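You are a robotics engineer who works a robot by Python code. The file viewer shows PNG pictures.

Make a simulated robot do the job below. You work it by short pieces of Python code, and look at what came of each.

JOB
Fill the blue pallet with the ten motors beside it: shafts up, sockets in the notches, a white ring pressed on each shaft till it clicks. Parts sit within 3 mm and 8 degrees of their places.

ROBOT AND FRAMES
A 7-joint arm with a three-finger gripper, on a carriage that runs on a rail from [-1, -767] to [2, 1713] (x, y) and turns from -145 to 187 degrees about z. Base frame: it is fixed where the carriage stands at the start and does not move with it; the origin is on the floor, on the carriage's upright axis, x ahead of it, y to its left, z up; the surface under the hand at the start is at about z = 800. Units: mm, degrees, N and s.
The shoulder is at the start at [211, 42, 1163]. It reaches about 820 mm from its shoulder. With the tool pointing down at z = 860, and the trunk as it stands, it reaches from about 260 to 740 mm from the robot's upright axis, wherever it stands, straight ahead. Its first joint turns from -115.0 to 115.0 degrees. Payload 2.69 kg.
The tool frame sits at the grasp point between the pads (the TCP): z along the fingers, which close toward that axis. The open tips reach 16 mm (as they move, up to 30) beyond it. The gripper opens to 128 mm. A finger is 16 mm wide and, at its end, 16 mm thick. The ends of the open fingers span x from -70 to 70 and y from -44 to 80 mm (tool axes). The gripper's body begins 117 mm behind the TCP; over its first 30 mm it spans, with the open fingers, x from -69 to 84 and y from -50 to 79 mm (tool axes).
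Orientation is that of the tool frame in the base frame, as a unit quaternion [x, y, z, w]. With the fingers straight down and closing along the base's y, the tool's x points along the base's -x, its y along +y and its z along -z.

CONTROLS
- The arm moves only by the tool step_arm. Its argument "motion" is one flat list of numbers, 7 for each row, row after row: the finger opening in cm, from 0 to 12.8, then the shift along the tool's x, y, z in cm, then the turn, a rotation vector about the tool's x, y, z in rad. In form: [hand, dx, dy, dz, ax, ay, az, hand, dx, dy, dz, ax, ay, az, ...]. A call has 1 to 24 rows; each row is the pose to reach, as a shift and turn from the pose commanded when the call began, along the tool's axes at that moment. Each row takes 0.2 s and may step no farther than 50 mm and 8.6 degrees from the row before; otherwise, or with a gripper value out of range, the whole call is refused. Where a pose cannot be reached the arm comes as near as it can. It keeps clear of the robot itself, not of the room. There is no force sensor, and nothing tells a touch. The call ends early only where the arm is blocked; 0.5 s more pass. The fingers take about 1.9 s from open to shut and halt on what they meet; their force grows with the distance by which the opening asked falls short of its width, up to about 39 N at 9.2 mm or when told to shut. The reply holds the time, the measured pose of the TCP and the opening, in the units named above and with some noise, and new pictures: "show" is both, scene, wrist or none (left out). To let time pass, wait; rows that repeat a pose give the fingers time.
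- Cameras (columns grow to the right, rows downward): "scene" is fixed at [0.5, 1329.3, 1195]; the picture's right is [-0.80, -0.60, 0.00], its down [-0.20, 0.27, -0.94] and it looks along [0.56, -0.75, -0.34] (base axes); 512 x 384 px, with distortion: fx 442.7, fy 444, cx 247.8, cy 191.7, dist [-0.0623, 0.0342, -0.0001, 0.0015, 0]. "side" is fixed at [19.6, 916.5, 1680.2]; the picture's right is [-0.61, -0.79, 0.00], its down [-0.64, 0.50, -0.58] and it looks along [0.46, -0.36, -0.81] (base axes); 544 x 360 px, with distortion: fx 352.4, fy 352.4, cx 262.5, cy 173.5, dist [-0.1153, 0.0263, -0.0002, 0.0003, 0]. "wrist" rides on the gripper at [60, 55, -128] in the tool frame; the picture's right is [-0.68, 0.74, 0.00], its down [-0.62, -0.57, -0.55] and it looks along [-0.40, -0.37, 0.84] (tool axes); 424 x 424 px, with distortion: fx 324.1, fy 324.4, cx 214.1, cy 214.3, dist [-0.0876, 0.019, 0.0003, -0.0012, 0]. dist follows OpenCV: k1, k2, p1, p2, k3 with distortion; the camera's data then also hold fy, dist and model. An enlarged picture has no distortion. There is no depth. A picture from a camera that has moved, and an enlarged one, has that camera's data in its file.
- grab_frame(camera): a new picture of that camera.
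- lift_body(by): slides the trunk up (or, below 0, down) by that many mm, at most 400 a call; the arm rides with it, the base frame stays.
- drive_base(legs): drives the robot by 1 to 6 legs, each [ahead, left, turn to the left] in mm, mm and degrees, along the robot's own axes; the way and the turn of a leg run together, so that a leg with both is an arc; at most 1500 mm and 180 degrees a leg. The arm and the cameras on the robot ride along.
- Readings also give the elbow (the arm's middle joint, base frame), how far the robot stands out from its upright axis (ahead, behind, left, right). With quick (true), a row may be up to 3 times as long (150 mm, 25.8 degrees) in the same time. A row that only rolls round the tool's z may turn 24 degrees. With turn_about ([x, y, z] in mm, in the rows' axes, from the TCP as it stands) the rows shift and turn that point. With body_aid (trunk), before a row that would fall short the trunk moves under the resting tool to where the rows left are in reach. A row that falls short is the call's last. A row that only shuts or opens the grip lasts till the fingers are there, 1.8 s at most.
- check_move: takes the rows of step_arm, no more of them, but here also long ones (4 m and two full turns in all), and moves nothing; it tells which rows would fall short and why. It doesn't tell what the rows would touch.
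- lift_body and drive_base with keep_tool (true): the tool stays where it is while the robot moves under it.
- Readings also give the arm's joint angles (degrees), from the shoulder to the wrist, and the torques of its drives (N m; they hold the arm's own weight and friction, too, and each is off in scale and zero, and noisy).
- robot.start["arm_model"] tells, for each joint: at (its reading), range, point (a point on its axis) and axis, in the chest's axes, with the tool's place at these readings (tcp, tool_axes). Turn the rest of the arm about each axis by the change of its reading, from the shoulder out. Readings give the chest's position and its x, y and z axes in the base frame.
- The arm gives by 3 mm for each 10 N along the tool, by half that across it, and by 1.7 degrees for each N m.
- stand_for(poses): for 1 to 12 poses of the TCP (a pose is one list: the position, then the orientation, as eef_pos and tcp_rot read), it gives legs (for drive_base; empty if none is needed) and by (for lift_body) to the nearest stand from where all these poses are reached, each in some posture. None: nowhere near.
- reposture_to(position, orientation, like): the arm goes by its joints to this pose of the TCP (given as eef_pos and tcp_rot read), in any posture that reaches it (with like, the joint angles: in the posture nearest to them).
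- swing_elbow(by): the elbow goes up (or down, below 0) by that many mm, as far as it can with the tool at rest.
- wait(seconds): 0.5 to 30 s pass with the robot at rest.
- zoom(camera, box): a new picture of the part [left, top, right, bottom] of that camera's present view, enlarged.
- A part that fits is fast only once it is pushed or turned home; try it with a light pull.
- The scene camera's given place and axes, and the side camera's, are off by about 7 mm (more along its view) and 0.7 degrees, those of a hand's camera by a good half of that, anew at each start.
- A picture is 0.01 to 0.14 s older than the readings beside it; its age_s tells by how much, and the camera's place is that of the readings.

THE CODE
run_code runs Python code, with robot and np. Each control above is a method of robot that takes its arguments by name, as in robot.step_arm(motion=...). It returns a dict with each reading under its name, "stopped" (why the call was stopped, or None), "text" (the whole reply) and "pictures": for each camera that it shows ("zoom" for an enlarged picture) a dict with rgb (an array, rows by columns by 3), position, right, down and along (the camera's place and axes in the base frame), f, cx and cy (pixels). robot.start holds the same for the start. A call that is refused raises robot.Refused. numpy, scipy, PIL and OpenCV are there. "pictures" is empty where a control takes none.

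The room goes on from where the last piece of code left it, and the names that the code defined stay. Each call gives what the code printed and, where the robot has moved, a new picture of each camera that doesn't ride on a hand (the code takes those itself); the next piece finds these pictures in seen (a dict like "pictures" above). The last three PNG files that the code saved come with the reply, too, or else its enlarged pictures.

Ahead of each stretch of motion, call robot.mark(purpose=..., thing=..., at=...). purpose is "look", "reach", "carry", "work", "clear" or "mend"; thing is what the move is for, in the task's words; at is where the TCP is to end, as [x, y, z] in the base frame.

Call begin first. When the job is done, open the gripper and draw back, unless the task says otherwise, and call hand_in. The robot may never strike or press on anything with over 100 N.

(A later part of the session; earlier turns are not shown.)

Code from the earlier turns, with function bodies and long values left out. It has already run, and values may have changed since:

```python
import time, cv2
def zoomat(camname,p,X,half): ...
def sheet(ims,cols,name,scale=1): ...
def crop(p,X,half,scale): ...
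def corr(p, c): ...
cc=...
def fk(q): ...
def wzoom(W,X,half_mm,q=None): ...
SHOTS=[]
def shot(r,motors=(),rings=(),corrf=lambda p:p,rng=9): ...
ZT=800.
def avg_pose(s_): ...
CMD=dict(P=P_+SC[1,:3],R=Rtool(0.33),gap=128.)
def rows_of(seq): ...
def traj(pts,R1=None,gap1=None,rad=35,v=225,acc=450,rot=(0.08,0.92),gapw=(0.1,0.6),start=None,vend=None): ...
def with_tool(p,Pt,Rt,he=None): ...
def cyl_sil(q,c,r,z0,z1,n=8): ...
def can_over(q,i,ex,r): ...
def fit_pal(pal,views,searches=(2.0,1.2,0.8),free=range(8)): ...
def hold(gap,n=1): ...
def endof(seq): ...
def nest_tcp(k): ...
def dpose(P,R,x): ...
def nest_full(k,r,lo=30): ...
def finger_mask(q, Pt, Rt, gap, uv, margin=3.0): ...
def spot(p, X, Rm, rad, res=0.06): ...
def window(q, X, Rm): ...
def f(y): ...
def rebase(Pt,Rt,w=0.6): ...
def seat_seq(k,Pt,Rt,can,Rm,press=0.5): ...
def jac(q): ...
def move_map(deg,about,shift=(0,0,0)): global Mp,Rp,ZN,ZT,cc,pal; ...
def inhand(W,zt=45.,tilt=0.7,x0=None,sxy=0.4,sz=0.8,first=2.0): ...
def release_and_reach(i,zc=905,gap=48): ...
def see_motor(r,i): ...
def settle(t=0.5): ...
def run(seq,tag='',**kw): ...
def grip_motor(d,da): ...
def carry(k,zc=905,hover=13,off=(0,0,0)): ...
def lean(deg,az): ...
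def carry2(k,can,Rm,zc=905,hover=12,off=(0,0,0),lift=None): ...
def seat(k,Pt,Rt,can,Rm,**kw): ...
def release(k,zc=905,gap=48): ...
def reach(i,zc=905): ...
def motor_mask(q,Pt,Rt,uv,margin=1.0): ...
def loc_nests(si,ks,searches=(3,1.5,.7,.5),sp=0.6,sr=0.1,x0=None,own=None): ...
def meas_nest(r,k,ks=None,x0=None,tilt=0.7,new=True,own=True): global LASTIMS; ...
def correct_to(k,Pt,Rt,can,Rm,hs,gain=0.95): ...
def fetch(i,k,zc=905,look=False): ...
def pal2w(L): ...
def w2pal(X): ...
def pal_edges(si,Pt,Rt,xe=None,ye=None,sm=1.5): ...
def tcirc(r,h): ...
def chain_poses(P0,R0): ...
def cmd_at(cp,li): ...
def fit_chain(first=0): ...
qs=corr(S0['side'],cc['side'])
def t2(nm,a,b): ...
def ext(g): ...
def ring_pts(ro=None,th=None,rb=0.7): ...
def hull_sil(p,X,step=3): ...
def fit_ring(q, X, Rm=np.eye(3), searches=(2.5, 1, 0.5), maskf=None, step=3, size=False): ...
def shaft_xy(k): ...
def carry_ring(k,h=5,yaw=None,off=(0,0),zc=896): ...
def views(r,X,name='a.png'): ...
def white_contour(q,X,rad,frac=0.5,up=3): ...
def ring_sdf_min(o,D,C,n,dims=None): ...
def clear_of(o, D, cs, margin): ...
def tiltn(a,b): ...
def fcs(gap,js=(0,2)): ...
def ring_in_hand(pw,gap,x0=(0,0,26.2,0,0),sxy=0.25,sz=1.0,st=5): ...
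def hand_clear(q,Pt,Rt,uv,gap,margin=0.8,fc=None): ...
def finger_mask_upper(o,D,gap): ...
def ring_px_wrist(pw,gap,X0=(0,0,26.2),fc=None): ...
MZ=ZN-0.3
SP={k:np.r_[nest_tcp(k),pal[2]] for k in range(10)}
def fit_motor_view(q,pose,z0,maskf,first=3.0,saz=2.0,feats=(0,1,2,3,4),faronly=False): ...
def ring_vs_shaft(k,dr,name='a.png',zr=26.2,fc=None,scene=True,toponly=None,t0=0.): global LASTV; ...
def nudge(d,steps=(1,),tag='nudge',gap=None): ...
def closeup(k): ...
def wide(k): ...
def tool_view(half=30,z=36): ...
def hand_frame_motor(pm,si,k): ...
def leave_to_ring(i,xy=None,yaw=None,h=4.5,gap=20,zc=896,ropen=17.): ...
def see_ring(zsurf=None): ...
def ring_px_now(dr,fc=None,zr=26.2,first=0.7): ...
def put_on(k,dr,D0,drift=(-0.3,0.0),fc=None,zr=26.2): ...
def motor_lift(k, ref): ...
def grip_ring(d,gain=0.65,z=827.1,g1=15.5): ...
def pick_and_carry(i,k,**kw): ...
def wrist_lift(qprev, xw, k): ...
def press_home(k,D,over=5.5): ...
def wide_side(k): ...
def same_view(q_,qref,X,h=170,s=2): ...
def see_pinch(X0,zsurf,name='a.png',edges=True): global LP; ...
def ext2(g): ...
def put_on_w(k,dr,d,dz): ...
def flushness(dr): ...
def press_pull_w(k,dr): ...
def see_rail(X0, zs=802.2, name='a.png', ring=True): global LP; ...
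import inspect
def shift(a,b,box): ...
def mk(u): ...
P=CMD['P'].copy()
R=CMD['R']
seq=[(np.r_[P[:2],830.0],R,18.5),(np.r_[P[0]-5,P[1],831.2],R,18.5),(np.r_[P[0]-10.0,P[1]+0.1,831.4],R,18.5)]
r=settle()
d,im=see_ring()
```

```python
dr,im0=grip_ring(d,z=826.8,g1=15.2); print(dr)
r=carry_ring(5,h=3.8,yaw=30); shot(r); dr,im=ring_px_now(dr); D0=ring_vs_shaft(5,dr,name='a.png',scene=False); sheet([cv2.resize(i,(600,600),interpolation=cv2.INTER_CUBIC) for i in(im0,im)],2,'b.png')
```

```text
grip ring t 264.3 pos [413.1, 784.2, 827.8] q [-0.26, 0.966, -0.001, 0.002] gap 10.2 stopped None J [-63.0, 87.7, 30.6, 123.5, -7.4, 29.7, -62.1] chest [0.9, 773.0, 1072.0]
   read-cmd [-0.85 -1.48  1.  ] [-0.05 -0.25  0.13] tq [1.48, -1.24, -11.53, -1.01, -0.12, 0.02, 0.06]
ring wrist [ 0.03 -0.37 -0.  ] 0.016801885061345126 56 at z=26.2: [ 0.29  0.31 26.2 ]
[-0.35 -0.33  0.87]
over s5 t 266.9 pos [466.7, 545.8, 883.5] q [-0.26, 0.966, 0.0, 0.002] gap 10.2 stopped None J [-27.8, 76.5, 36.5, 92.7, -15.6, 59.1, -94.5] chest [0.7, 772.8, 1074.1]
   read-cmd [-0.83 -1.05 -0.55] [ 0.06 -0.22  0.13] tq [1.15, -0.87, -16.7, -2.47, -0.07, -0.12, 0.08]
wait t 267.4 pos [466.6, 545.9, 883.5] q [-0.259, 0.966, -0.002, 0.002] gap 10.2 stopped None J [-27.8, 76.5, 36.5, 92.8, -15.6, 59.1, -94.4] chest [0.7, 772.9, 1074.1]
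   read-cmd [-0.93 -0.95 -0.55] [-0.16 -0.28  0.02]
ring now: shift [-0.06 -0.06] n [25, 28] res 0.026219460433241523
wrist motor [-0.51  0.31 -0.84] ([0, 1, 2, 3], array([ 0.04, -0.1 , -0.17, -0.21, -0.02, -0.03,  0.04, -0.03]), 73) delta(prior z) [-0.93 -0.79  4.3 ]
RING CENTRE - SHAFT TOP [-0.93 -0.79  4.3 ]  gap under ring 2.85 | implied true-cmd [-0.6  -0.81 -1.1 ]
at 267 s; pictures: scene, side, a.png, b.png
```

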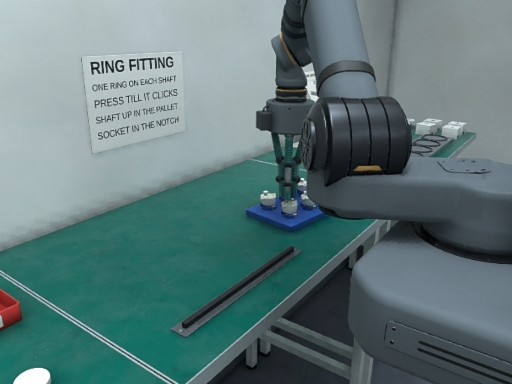

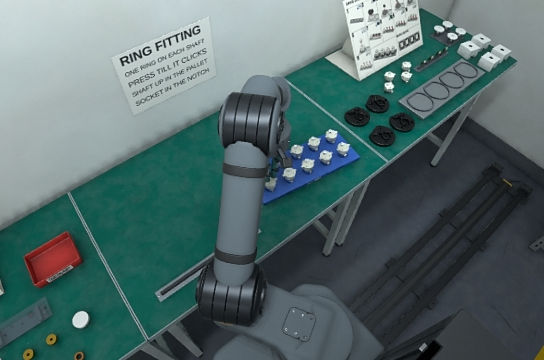

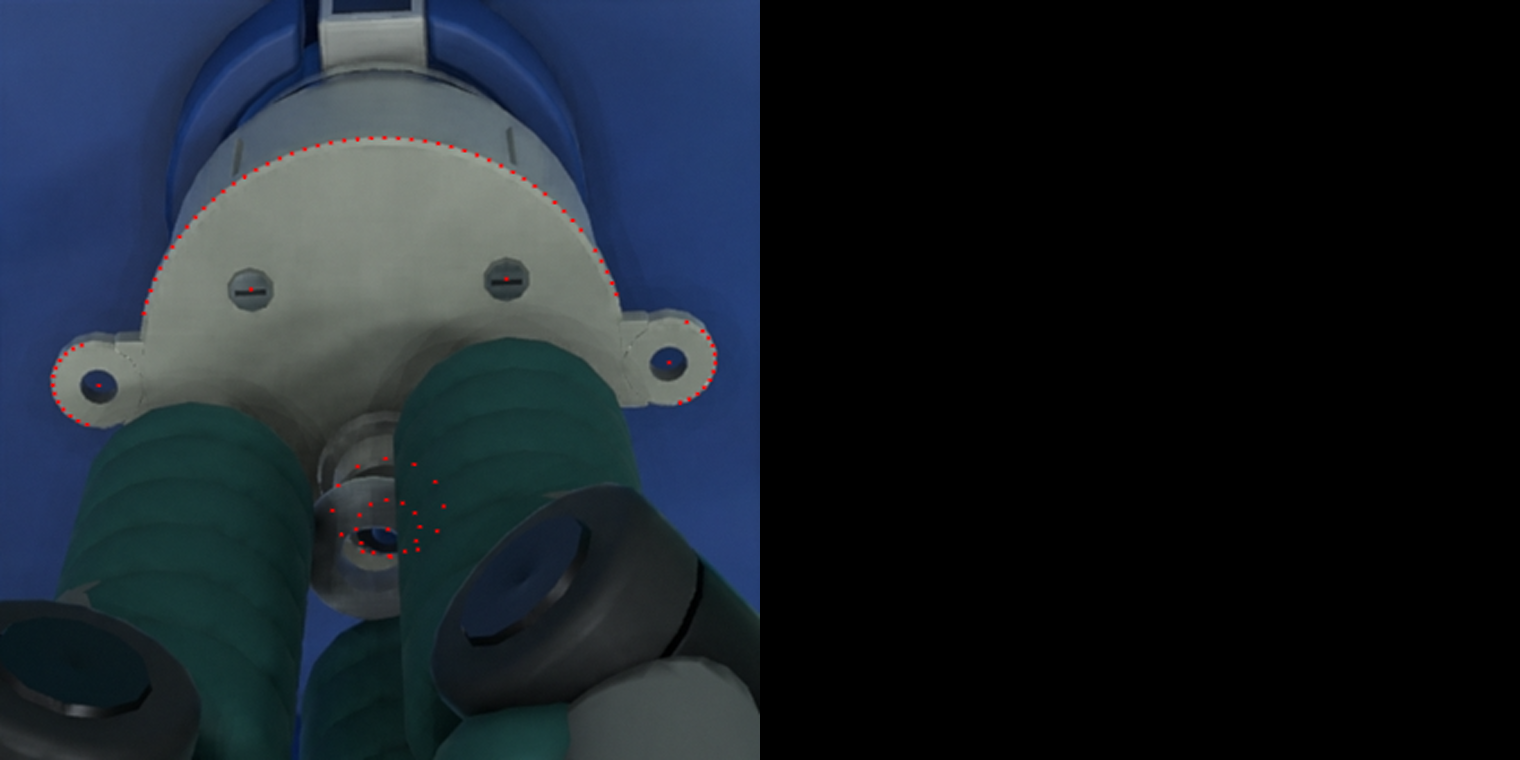

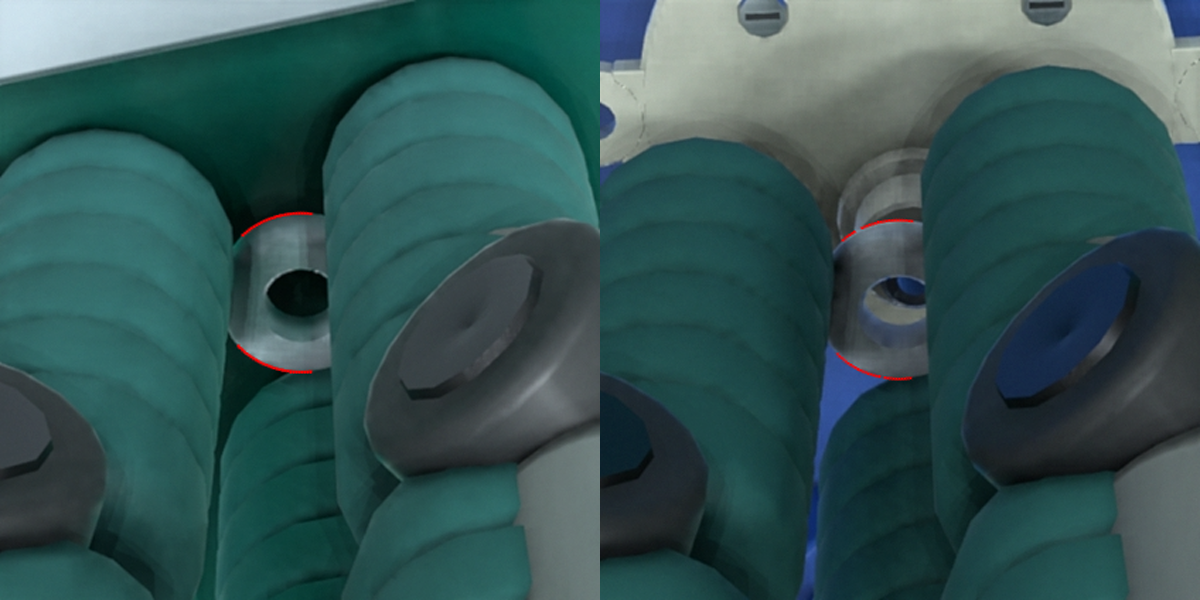

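```python
D=put_on_w(5,dr,[0.9,0.75],-5.4); e,im=flushness(dr); sheet([im,cv2.resize(wide(5),(450,450))],2,'a.png')
```

```text
press t 268.3 pos [468.8, 547.3, 880.0] q [-0.259, 0.966, -0.002, 0.002] gap 10.2 stopped None J [-28.0, 76.5, 37.1, 92.8, -15.3, 58.3, -93.9] chest [0.6, 773.0, 1074.1]
   read-cmd [ 0.37 -0.3   1.35] [-0.16 -0.28  0.02] tq [0.84, -1.08, -15.23, -2.13, 0.01, -0.1, 0.17]
wait t 268.8 pos [467.8, 546.8, 878.7] q [-0.259, 0.966, -0.002, 0.002] gap 10.2 stopped None J [-28.1, 76.5, 37.2, 92.9, -15.3, 58.1, -93.8] chest [0.6, 772.9, 1074.1]
   read-cmd [-0.63 -0.8   0.05] [-0.16 -0.28  0.02]
wrist motor [-0.27  0.68  0.58] ([0, 1, 2, 3], array([ 0.04, -0.12, -0.18, -0.22, -0.02, -0.04,  0.06, -0.04]), 73) delta(prior z) [-0.23  0.   -0.6 ]
RING CENTRE - SHAFT TOP [-0.23  0.   -0.6 ]  gap under ring -2.05 | implied true-cmd [-0.78 -0.81 -0.59]
tq [1.02, -1.49, -16.51, -2.41, -0.05, 0.08, 0.11]
mark offset [0.01 0.2 ]
at 269 s; pictures: scene, side, a.png
```

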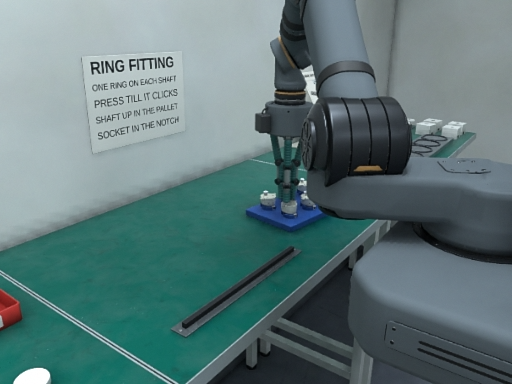

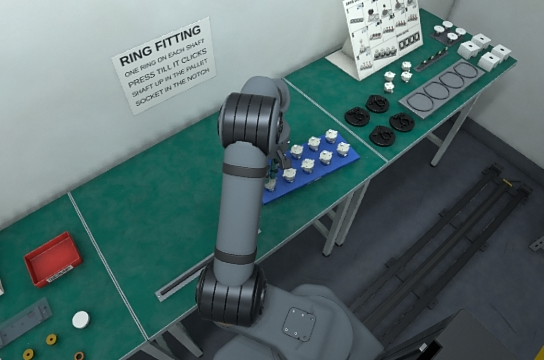

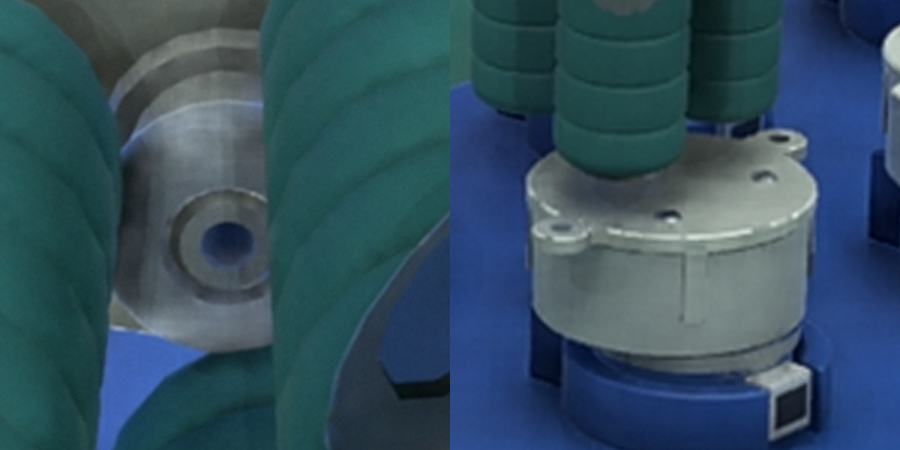

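```python
robot.mark(purpose='work',thing='white ring',at=[*map(float,CMD['P'])])
e,ims=press_pull_w(5,dr); sheet(ims,3,'a.png')
```

```text
press t 269.4 pos [467.7, 546.6, 878.4] q [-0.26, 0.966, -0.003, 0.004] gap 10.2 stopped None J [-28.1, 76.6, 37.3, 92.9, -15.2, 57.7, -93.8] chest [-0.8, 772.3, 1073.1]
   read-cmd [-0.73 -1.    5.05] [-0.21 -0.53  0.13] tq [1.26, -0.6, -10.96, -0.94, -0.07, -0.44, 0.17]
pull t 270.1 pos [469.0, 547.3, 881.5] q [-0.259, 0.966, -0.001, 0.002] gap 10.2 stopped None J [-27.9, 76.2, 36.7, 92.9, -15.5, 58.6, -93.9] chest [0.1, 772.9, 1073.3]
   read-cmd [ 0.57 -0.3  -0.45] [-0.05 -0.25  0.02] tq [1.58, -1.83, -16.29, -2.75, -0.16, 0.07, 0.18]
wait t 270.6 pos [469.1, 547.0, 881.4] q [-0.259, 0.966, -0.001, 0.002] gap 10.2 stopped None J [-27.9, 76.2, 36.7, 92.9, -15.5, 58.6, -93.9] chest [0.2, 772.8, 1073.5]
   read-cmd [ 0.67 -0.6  -0.55] [-0.05 -0.25  0.02]
[1.26, -1.44, -16.68, -2.56, -0.07, 0.01, 0.13]
mark offset [-0.01  0.19]
at 271 s; pictures: scene, side, a.png
```

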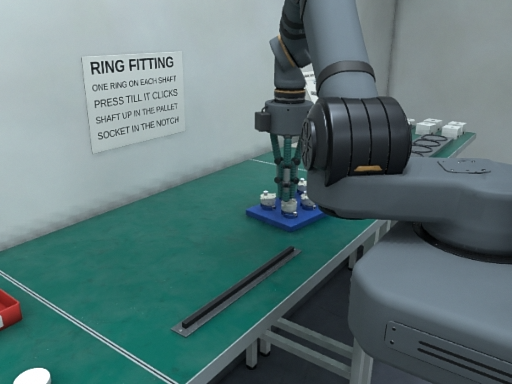

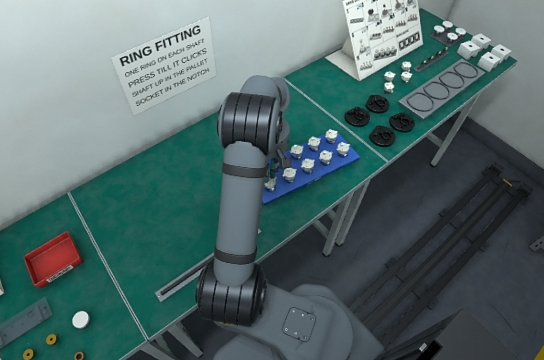

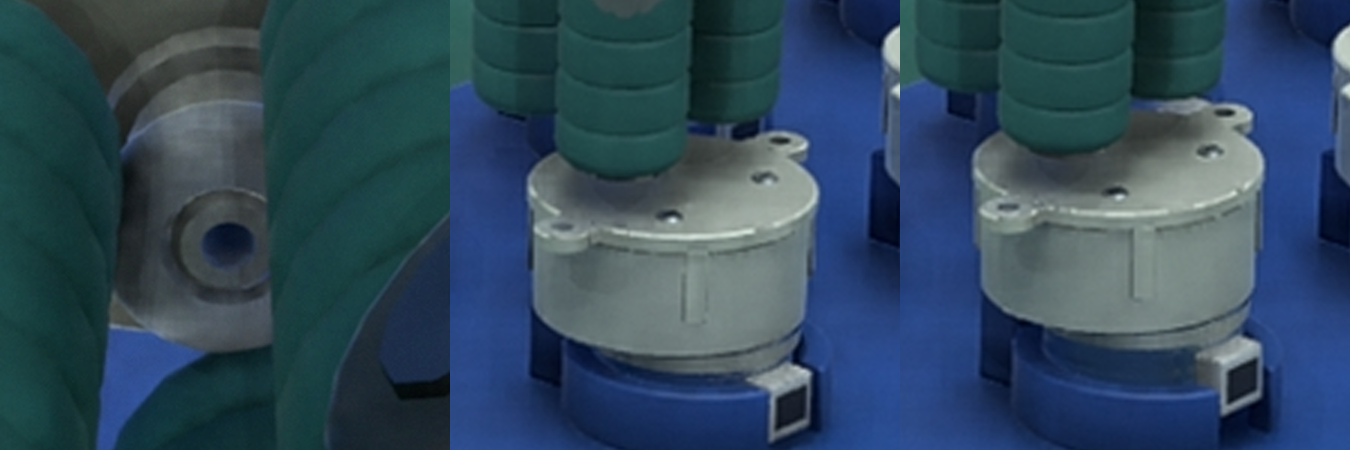

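```python
r=nudge([0,0,-3.6],(1,),'press')
robot.mark(purpose='clear',thing='white ring',at=[450.,600.,1000.])
r=run([(CMD['P'].copy(),CMD['R'],20.)],'open')
a=ims[1]; w=cv2.resize(wide(5),(450,450))
print('socket',shift(a,w,(305,360,368,428)),'ear',shift(a,w,(80,210,150,255)))
sheet([a,w],2,'a.png')
```

```text
press t 271.2 pos [467.0, 547.7, 878.7] q [-0.26, 0.966, -0.001, 0.002] gap 10.2 stopped None J [-28.1, 76.6, 37.0, 93.2, -15.2, 57.8, -93.8] chest [0.2, 772.8, 1073.5]
   read-cmd [-1.43  0.1   0.35] [-0.05 -0.25  0.13] tq [1.37, -1.5, -15.09, -2.27, -0.09, 0.21, 0.15]
open t 272.1 pos [467.5, 548.2, 877.7] q [-0.26, 0.966, 0.002, 0.001] gap 19.9 stopped None J [-27.6, 76.1, 37.3, 92.9, -15.3, 58.5, -94.0] chest [0.2, 772.8, 1073.5]
   read-cmd [-0.93  0.6  -0.65] [ 0.25 -0.05  0.13] tq [1.29, -1.06, -16.98, -2.61, -0.12, -0.05, 0.11]
socket (np.int64(3), np.int64(0), np.float32(0.988365)) ear (np.int64(0), np.int64(5), np.float32(0.6014038))
at 272 s; pictures: scene, side, a.png
```

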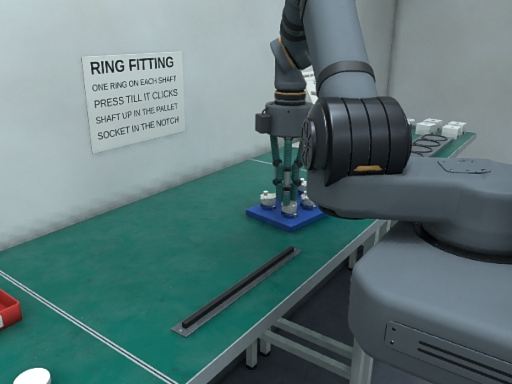

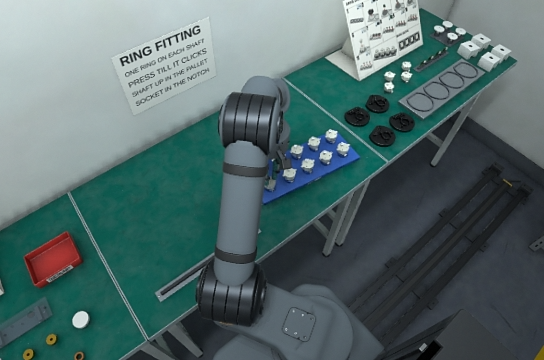

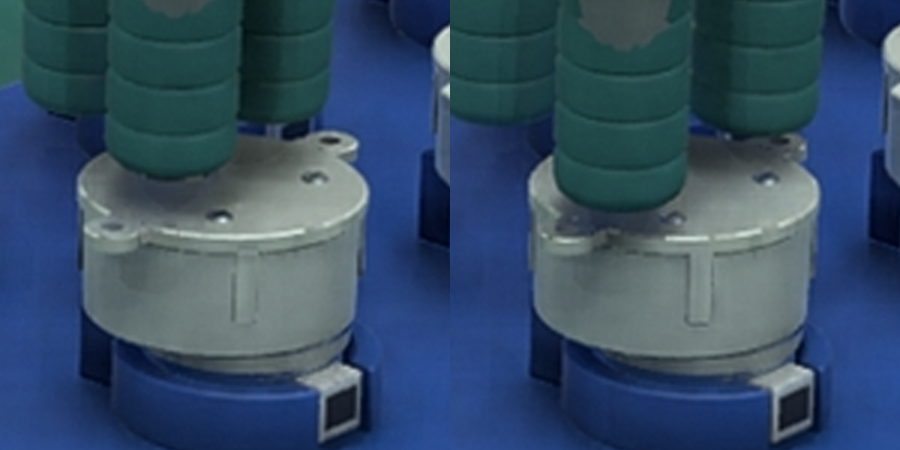

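```python
P=CMD['P'].copy()
seq=traj([[P[0],P[1],930],[462,540,1030]],CMD['R'],90.,rad=30,gapw=(0.35,0.9))
print(robot.check_move(motion=rows_of(seq))['text'][:300])
robot.mark(purpose='clear',thing='blue pallet',at=[462.,540.,1030.])
r=run(seq,'draw back'); shot(r)
from PIL import Image
Image.fromarray(cv2.resize(SHOTS[-1]['W']['rgb'],(1000,1000),interpolation=cv2.INTER_CUBIC)).save('a.png')
```

```text
every row is in reach
draw back t 273.8 pos [462.4, 541.2, 1029.0] q [-0.259, 0.966, 0.001, 0.002] gap 90.3 stopped None J [-15.0, 63.0, 21.1, 82.0, -27.1, 91.9, -105.0] chest [0.2, 772.8, 1073.5]
   read-cmd [ 0.4  1.2 -1. ] [ 0.17 -0.19  0.02] tq [0.9, -1.47, -14.25, -2.92, -0.14, 0.08, 0.15]
at 274 s; pictures: scene, side, a.png
```

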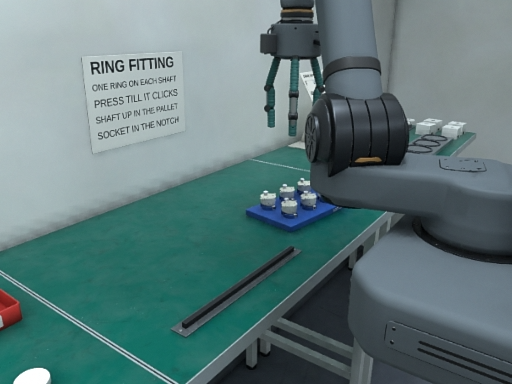

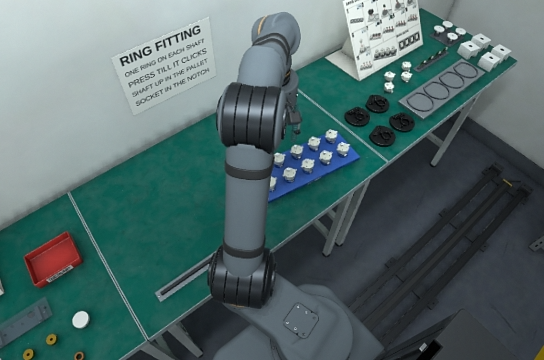

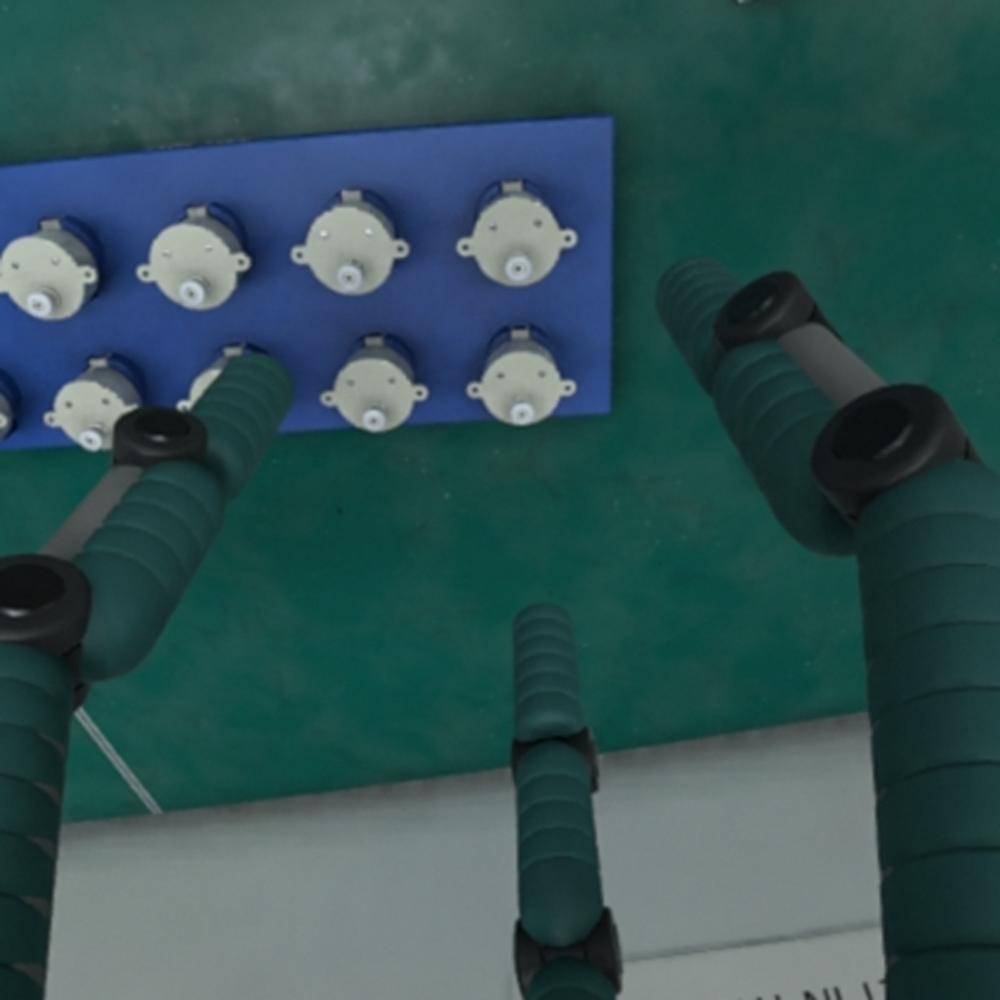

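```python
z1=robot.zoom(camera='side',box=[262,120,362,200])['pictures']['zoom']['rgb']
z2=robot.zoom(camera='scene',box=[245,170,335,232])['pictures']['zoom']['rgb']
sheet([cv2.resize(z1,None,fx=1.6,fy=1.6,interpolation=cv2.INTER_CUBIC)],1,'a.png')
sheet([cv2.resize(z2,None,fx=2,fy=2,interpolation=cv2.INTER_CUBIC)],1,'b.png')
zs=[robot.zoom(camera='wrist',box=b)['pictures']['zoom']['rgb'] for b in([120,70,250,200],[0,75,130,205])]
sheet([cv2.resize(z,(760,760),interpolation=cv2.INTER_CUBIC) for z in zs[::-1]],2,'c.png')
```

```text
at 274 s; pictures: a.png, b.png, c.png
```

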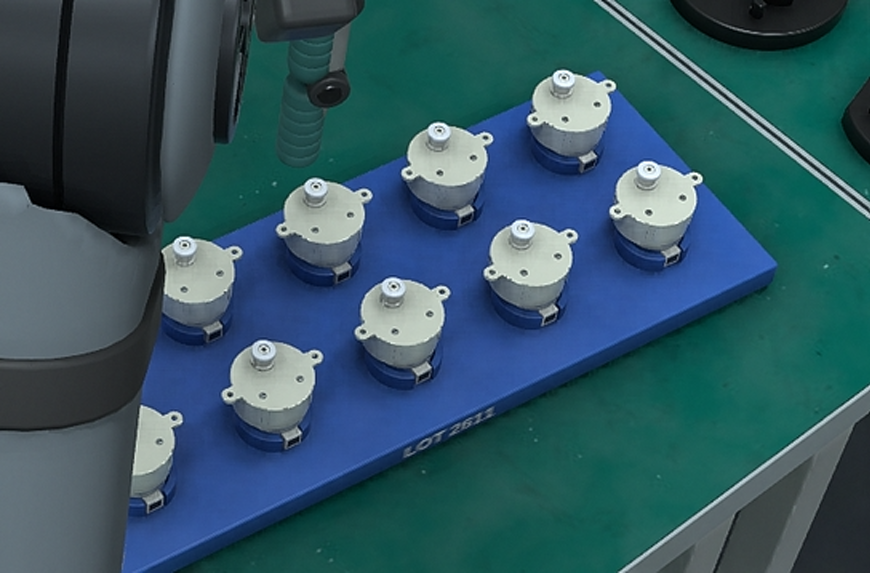

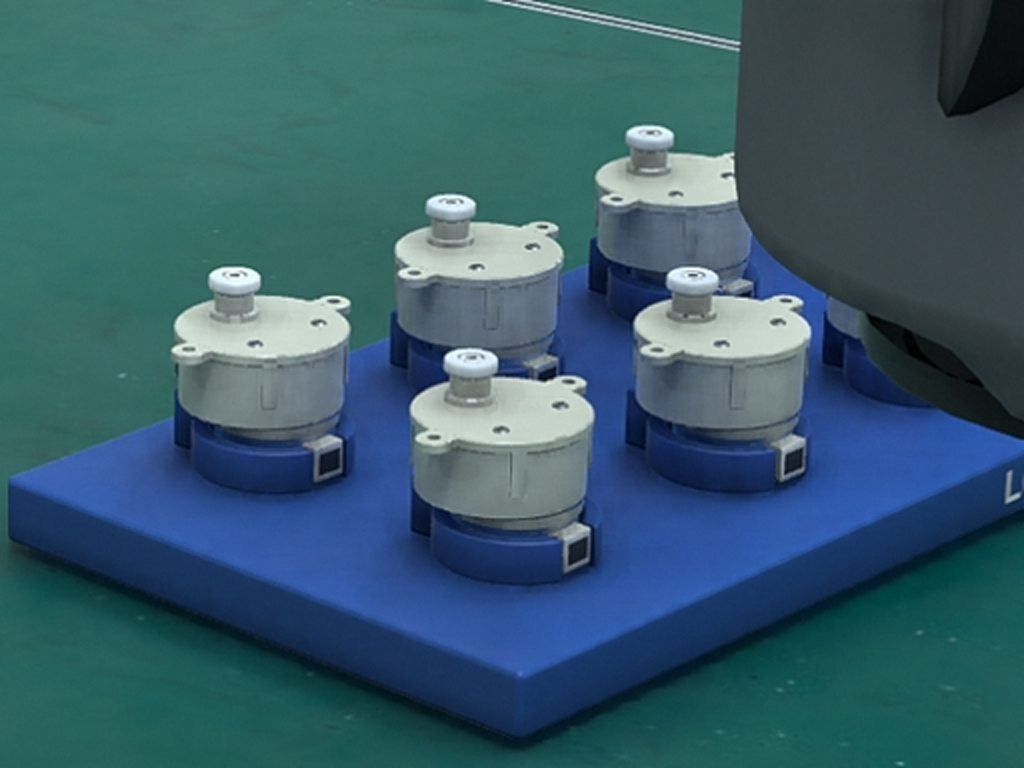

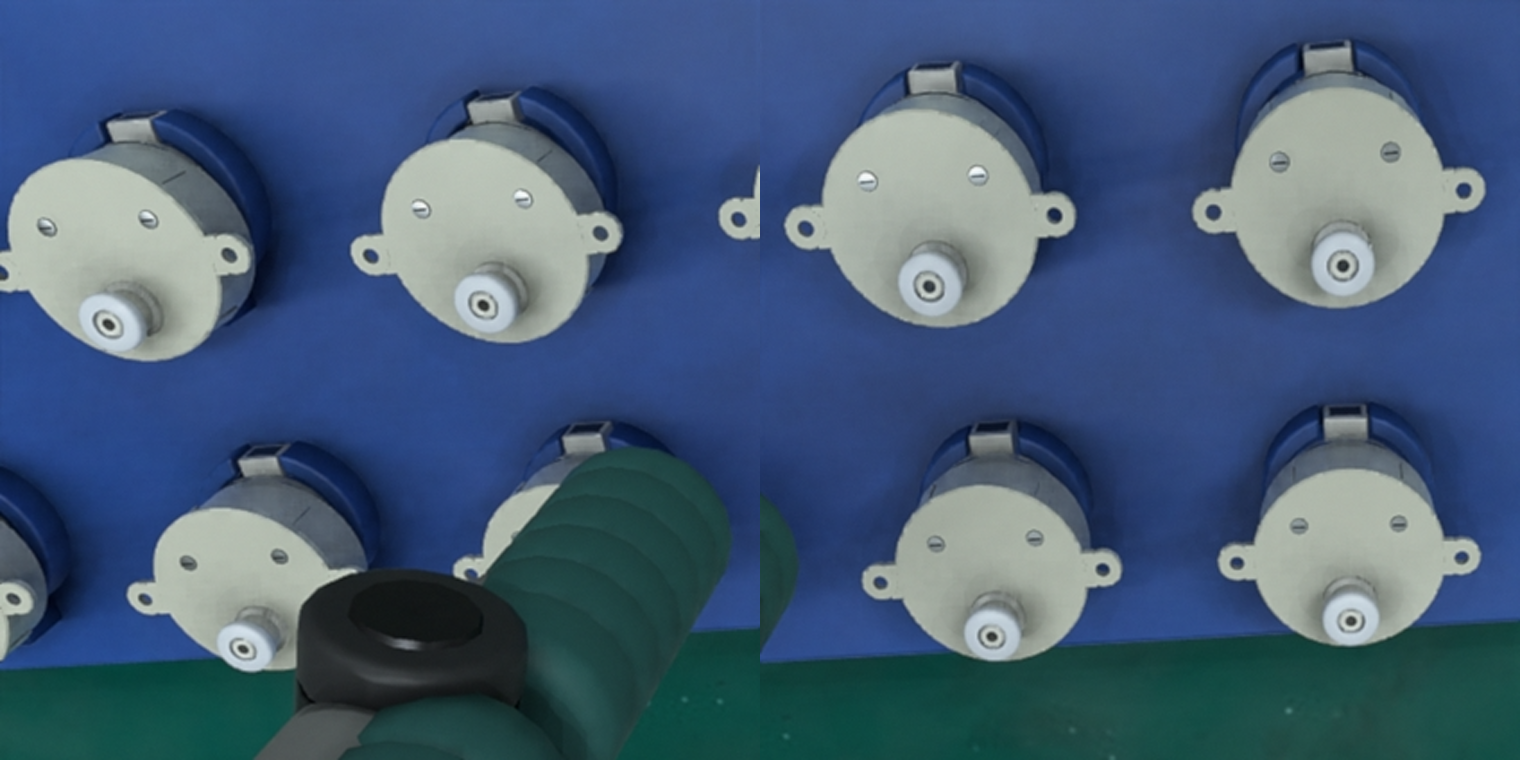

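```python
W=SHOTS[-1]['W']; Pt,Rt=avg_pose(SHOTS[-1]); gap=SHOTS[-1]['r']['finger_gap']
ims=[]; res={}
for k in range(10):
    X=np.r_[SP[k][:2],MZ+29]; out=[]
    if k in(0,1,5,6,7,8,3):
        try:
            pm=wzoom(W,X,30,with_tool(W,Pt,Rt)); q=with_tool(pm,Pt,Rt)
            xw,imw,iw=fit_motor_view(q,SP[k],MZ,lambda uv,mg:hand_clear(q,Pt,Rt,uv,gap,2+mg),feats=(0,1,2,3)); out.append(('wrist',np.round(xw-SP[k],1)))
        except Exception as ex: out.append(('wrist err',str(ex)[:30]))
    if k not in(0,5):
        try:
            ps=corr(zoomat('side',qs,X,45),cc['side']); q2=crop(ps,X-[0,0,8],72,3)
            xs,im_,is_=fit_motor_view(q2,SP[k],MZ,lambda uv,mg:np.ones(len(uv),bool),first=2.0); out.append(('side',np.round(xs-SP[k],1))); ims.append(cv2.resize(im_,(380,380)))
        except Exception as ex: out.append(('side err',str(ex)[:40]))
    print(k,out)
if ims: sheet(ims,4,'a.png')
```

```text
0 [('wrist', array([ 0.1, -0. , -1.9]))]
1 [('wrist', array([-0.6,  0.6,  0.3])), ('side', array([-1.1,  0.3,  0.5]))]
2 [('side', array([-1. , -0.1, -0.7]))]
3 [('wrist', array([0.7, 1.1, 1.2])), ('side', array([0.1, 0.8, 0.8]))]
4 [('side', array([-0.8,  0.3,  0.8]))]
5 [('wrist', array([0.4, 1. , 1.5]))]
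6 [('wrist', array([-0.4,  0.2, -0.5])), ('side', array([-0.8, -0.1, -0.5]))]
7 [('wrist', array([1.2, 0.6, 2.2])), ('side', array([0.7, 0.1, 2.1]))]
8 [('wrist', array([0.7, 1.3, 0.7])), ('side', array([0. , 0.8, 0.8]))]
9 [('side', array([ 0.6, -0.3, -1.6]))]
at 274 s; pictures: a.png
```

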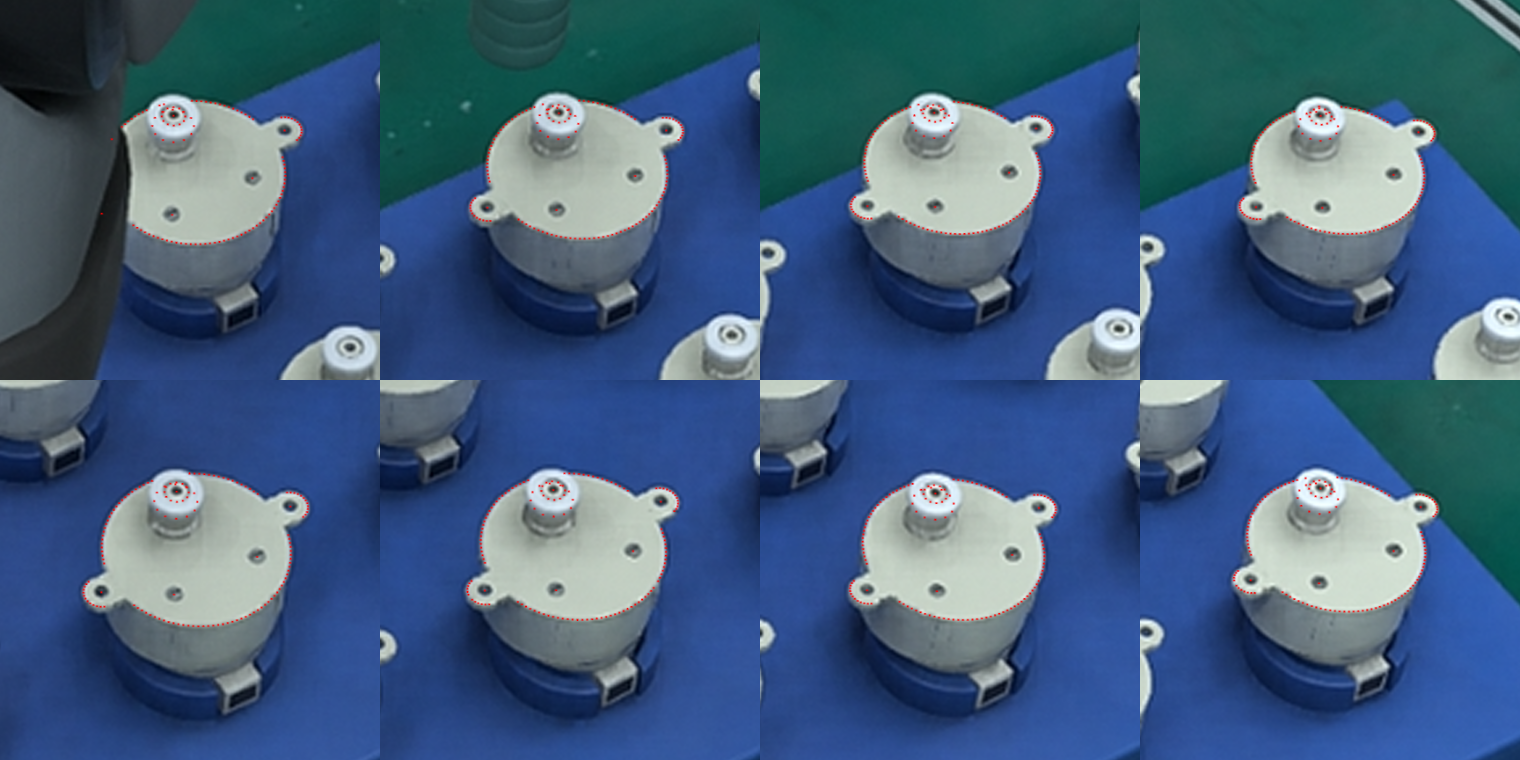

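```python
S=np.array([SP[k] for k in range(10)]) ; print(S)
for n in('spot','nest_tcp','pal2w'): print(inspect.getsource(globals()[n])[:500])
G=np.array([[k//5,k%5,1] for k in range(10)],float); c=np.linalg.lstsq(G,S[:,:2],rcond=None)[0]; print(c,'\nresid',S[:,:2]-G@c,'grid heading',np.degrees(np.arctan2(c[0,1],c[0,0])))
```

```text
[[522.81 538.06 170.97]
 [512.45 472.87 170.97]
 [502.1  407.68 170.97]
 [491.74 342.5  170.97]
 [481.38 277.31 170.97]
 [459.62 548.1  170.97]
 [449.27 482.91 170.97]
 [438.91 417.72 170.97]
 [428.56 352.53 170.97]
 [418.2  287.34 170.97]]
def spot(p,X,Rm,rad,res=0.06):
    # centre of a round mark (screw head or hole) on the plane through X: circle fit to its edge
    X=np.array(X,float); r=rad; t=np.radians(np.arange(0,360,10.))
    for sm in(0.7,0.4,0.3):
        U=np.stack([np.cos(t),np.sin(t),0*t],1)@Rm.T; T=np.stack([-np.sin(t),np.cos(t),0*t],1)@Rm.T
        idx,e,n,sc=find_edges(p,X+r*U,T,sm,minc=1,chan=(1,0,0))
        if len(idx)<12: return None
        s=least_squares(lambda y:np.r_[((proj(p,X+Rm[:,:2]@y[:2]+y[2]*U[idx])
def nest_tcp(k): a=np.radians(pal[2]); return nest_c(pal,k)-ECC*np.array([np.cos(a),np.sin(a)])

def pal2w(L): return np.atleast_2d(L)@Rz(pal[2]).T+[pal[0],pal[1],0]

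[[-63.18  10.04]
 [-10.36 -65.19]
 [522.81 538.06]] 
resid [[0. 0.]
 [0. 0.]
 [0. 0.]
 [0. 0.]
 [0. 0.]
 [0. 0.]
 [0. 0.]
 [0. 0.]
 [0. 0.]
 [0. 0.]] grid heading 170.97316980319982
at 274 s; pictures: none, as the robot has not moved
```

Request:
hand_in()

```text
Handed in.
```

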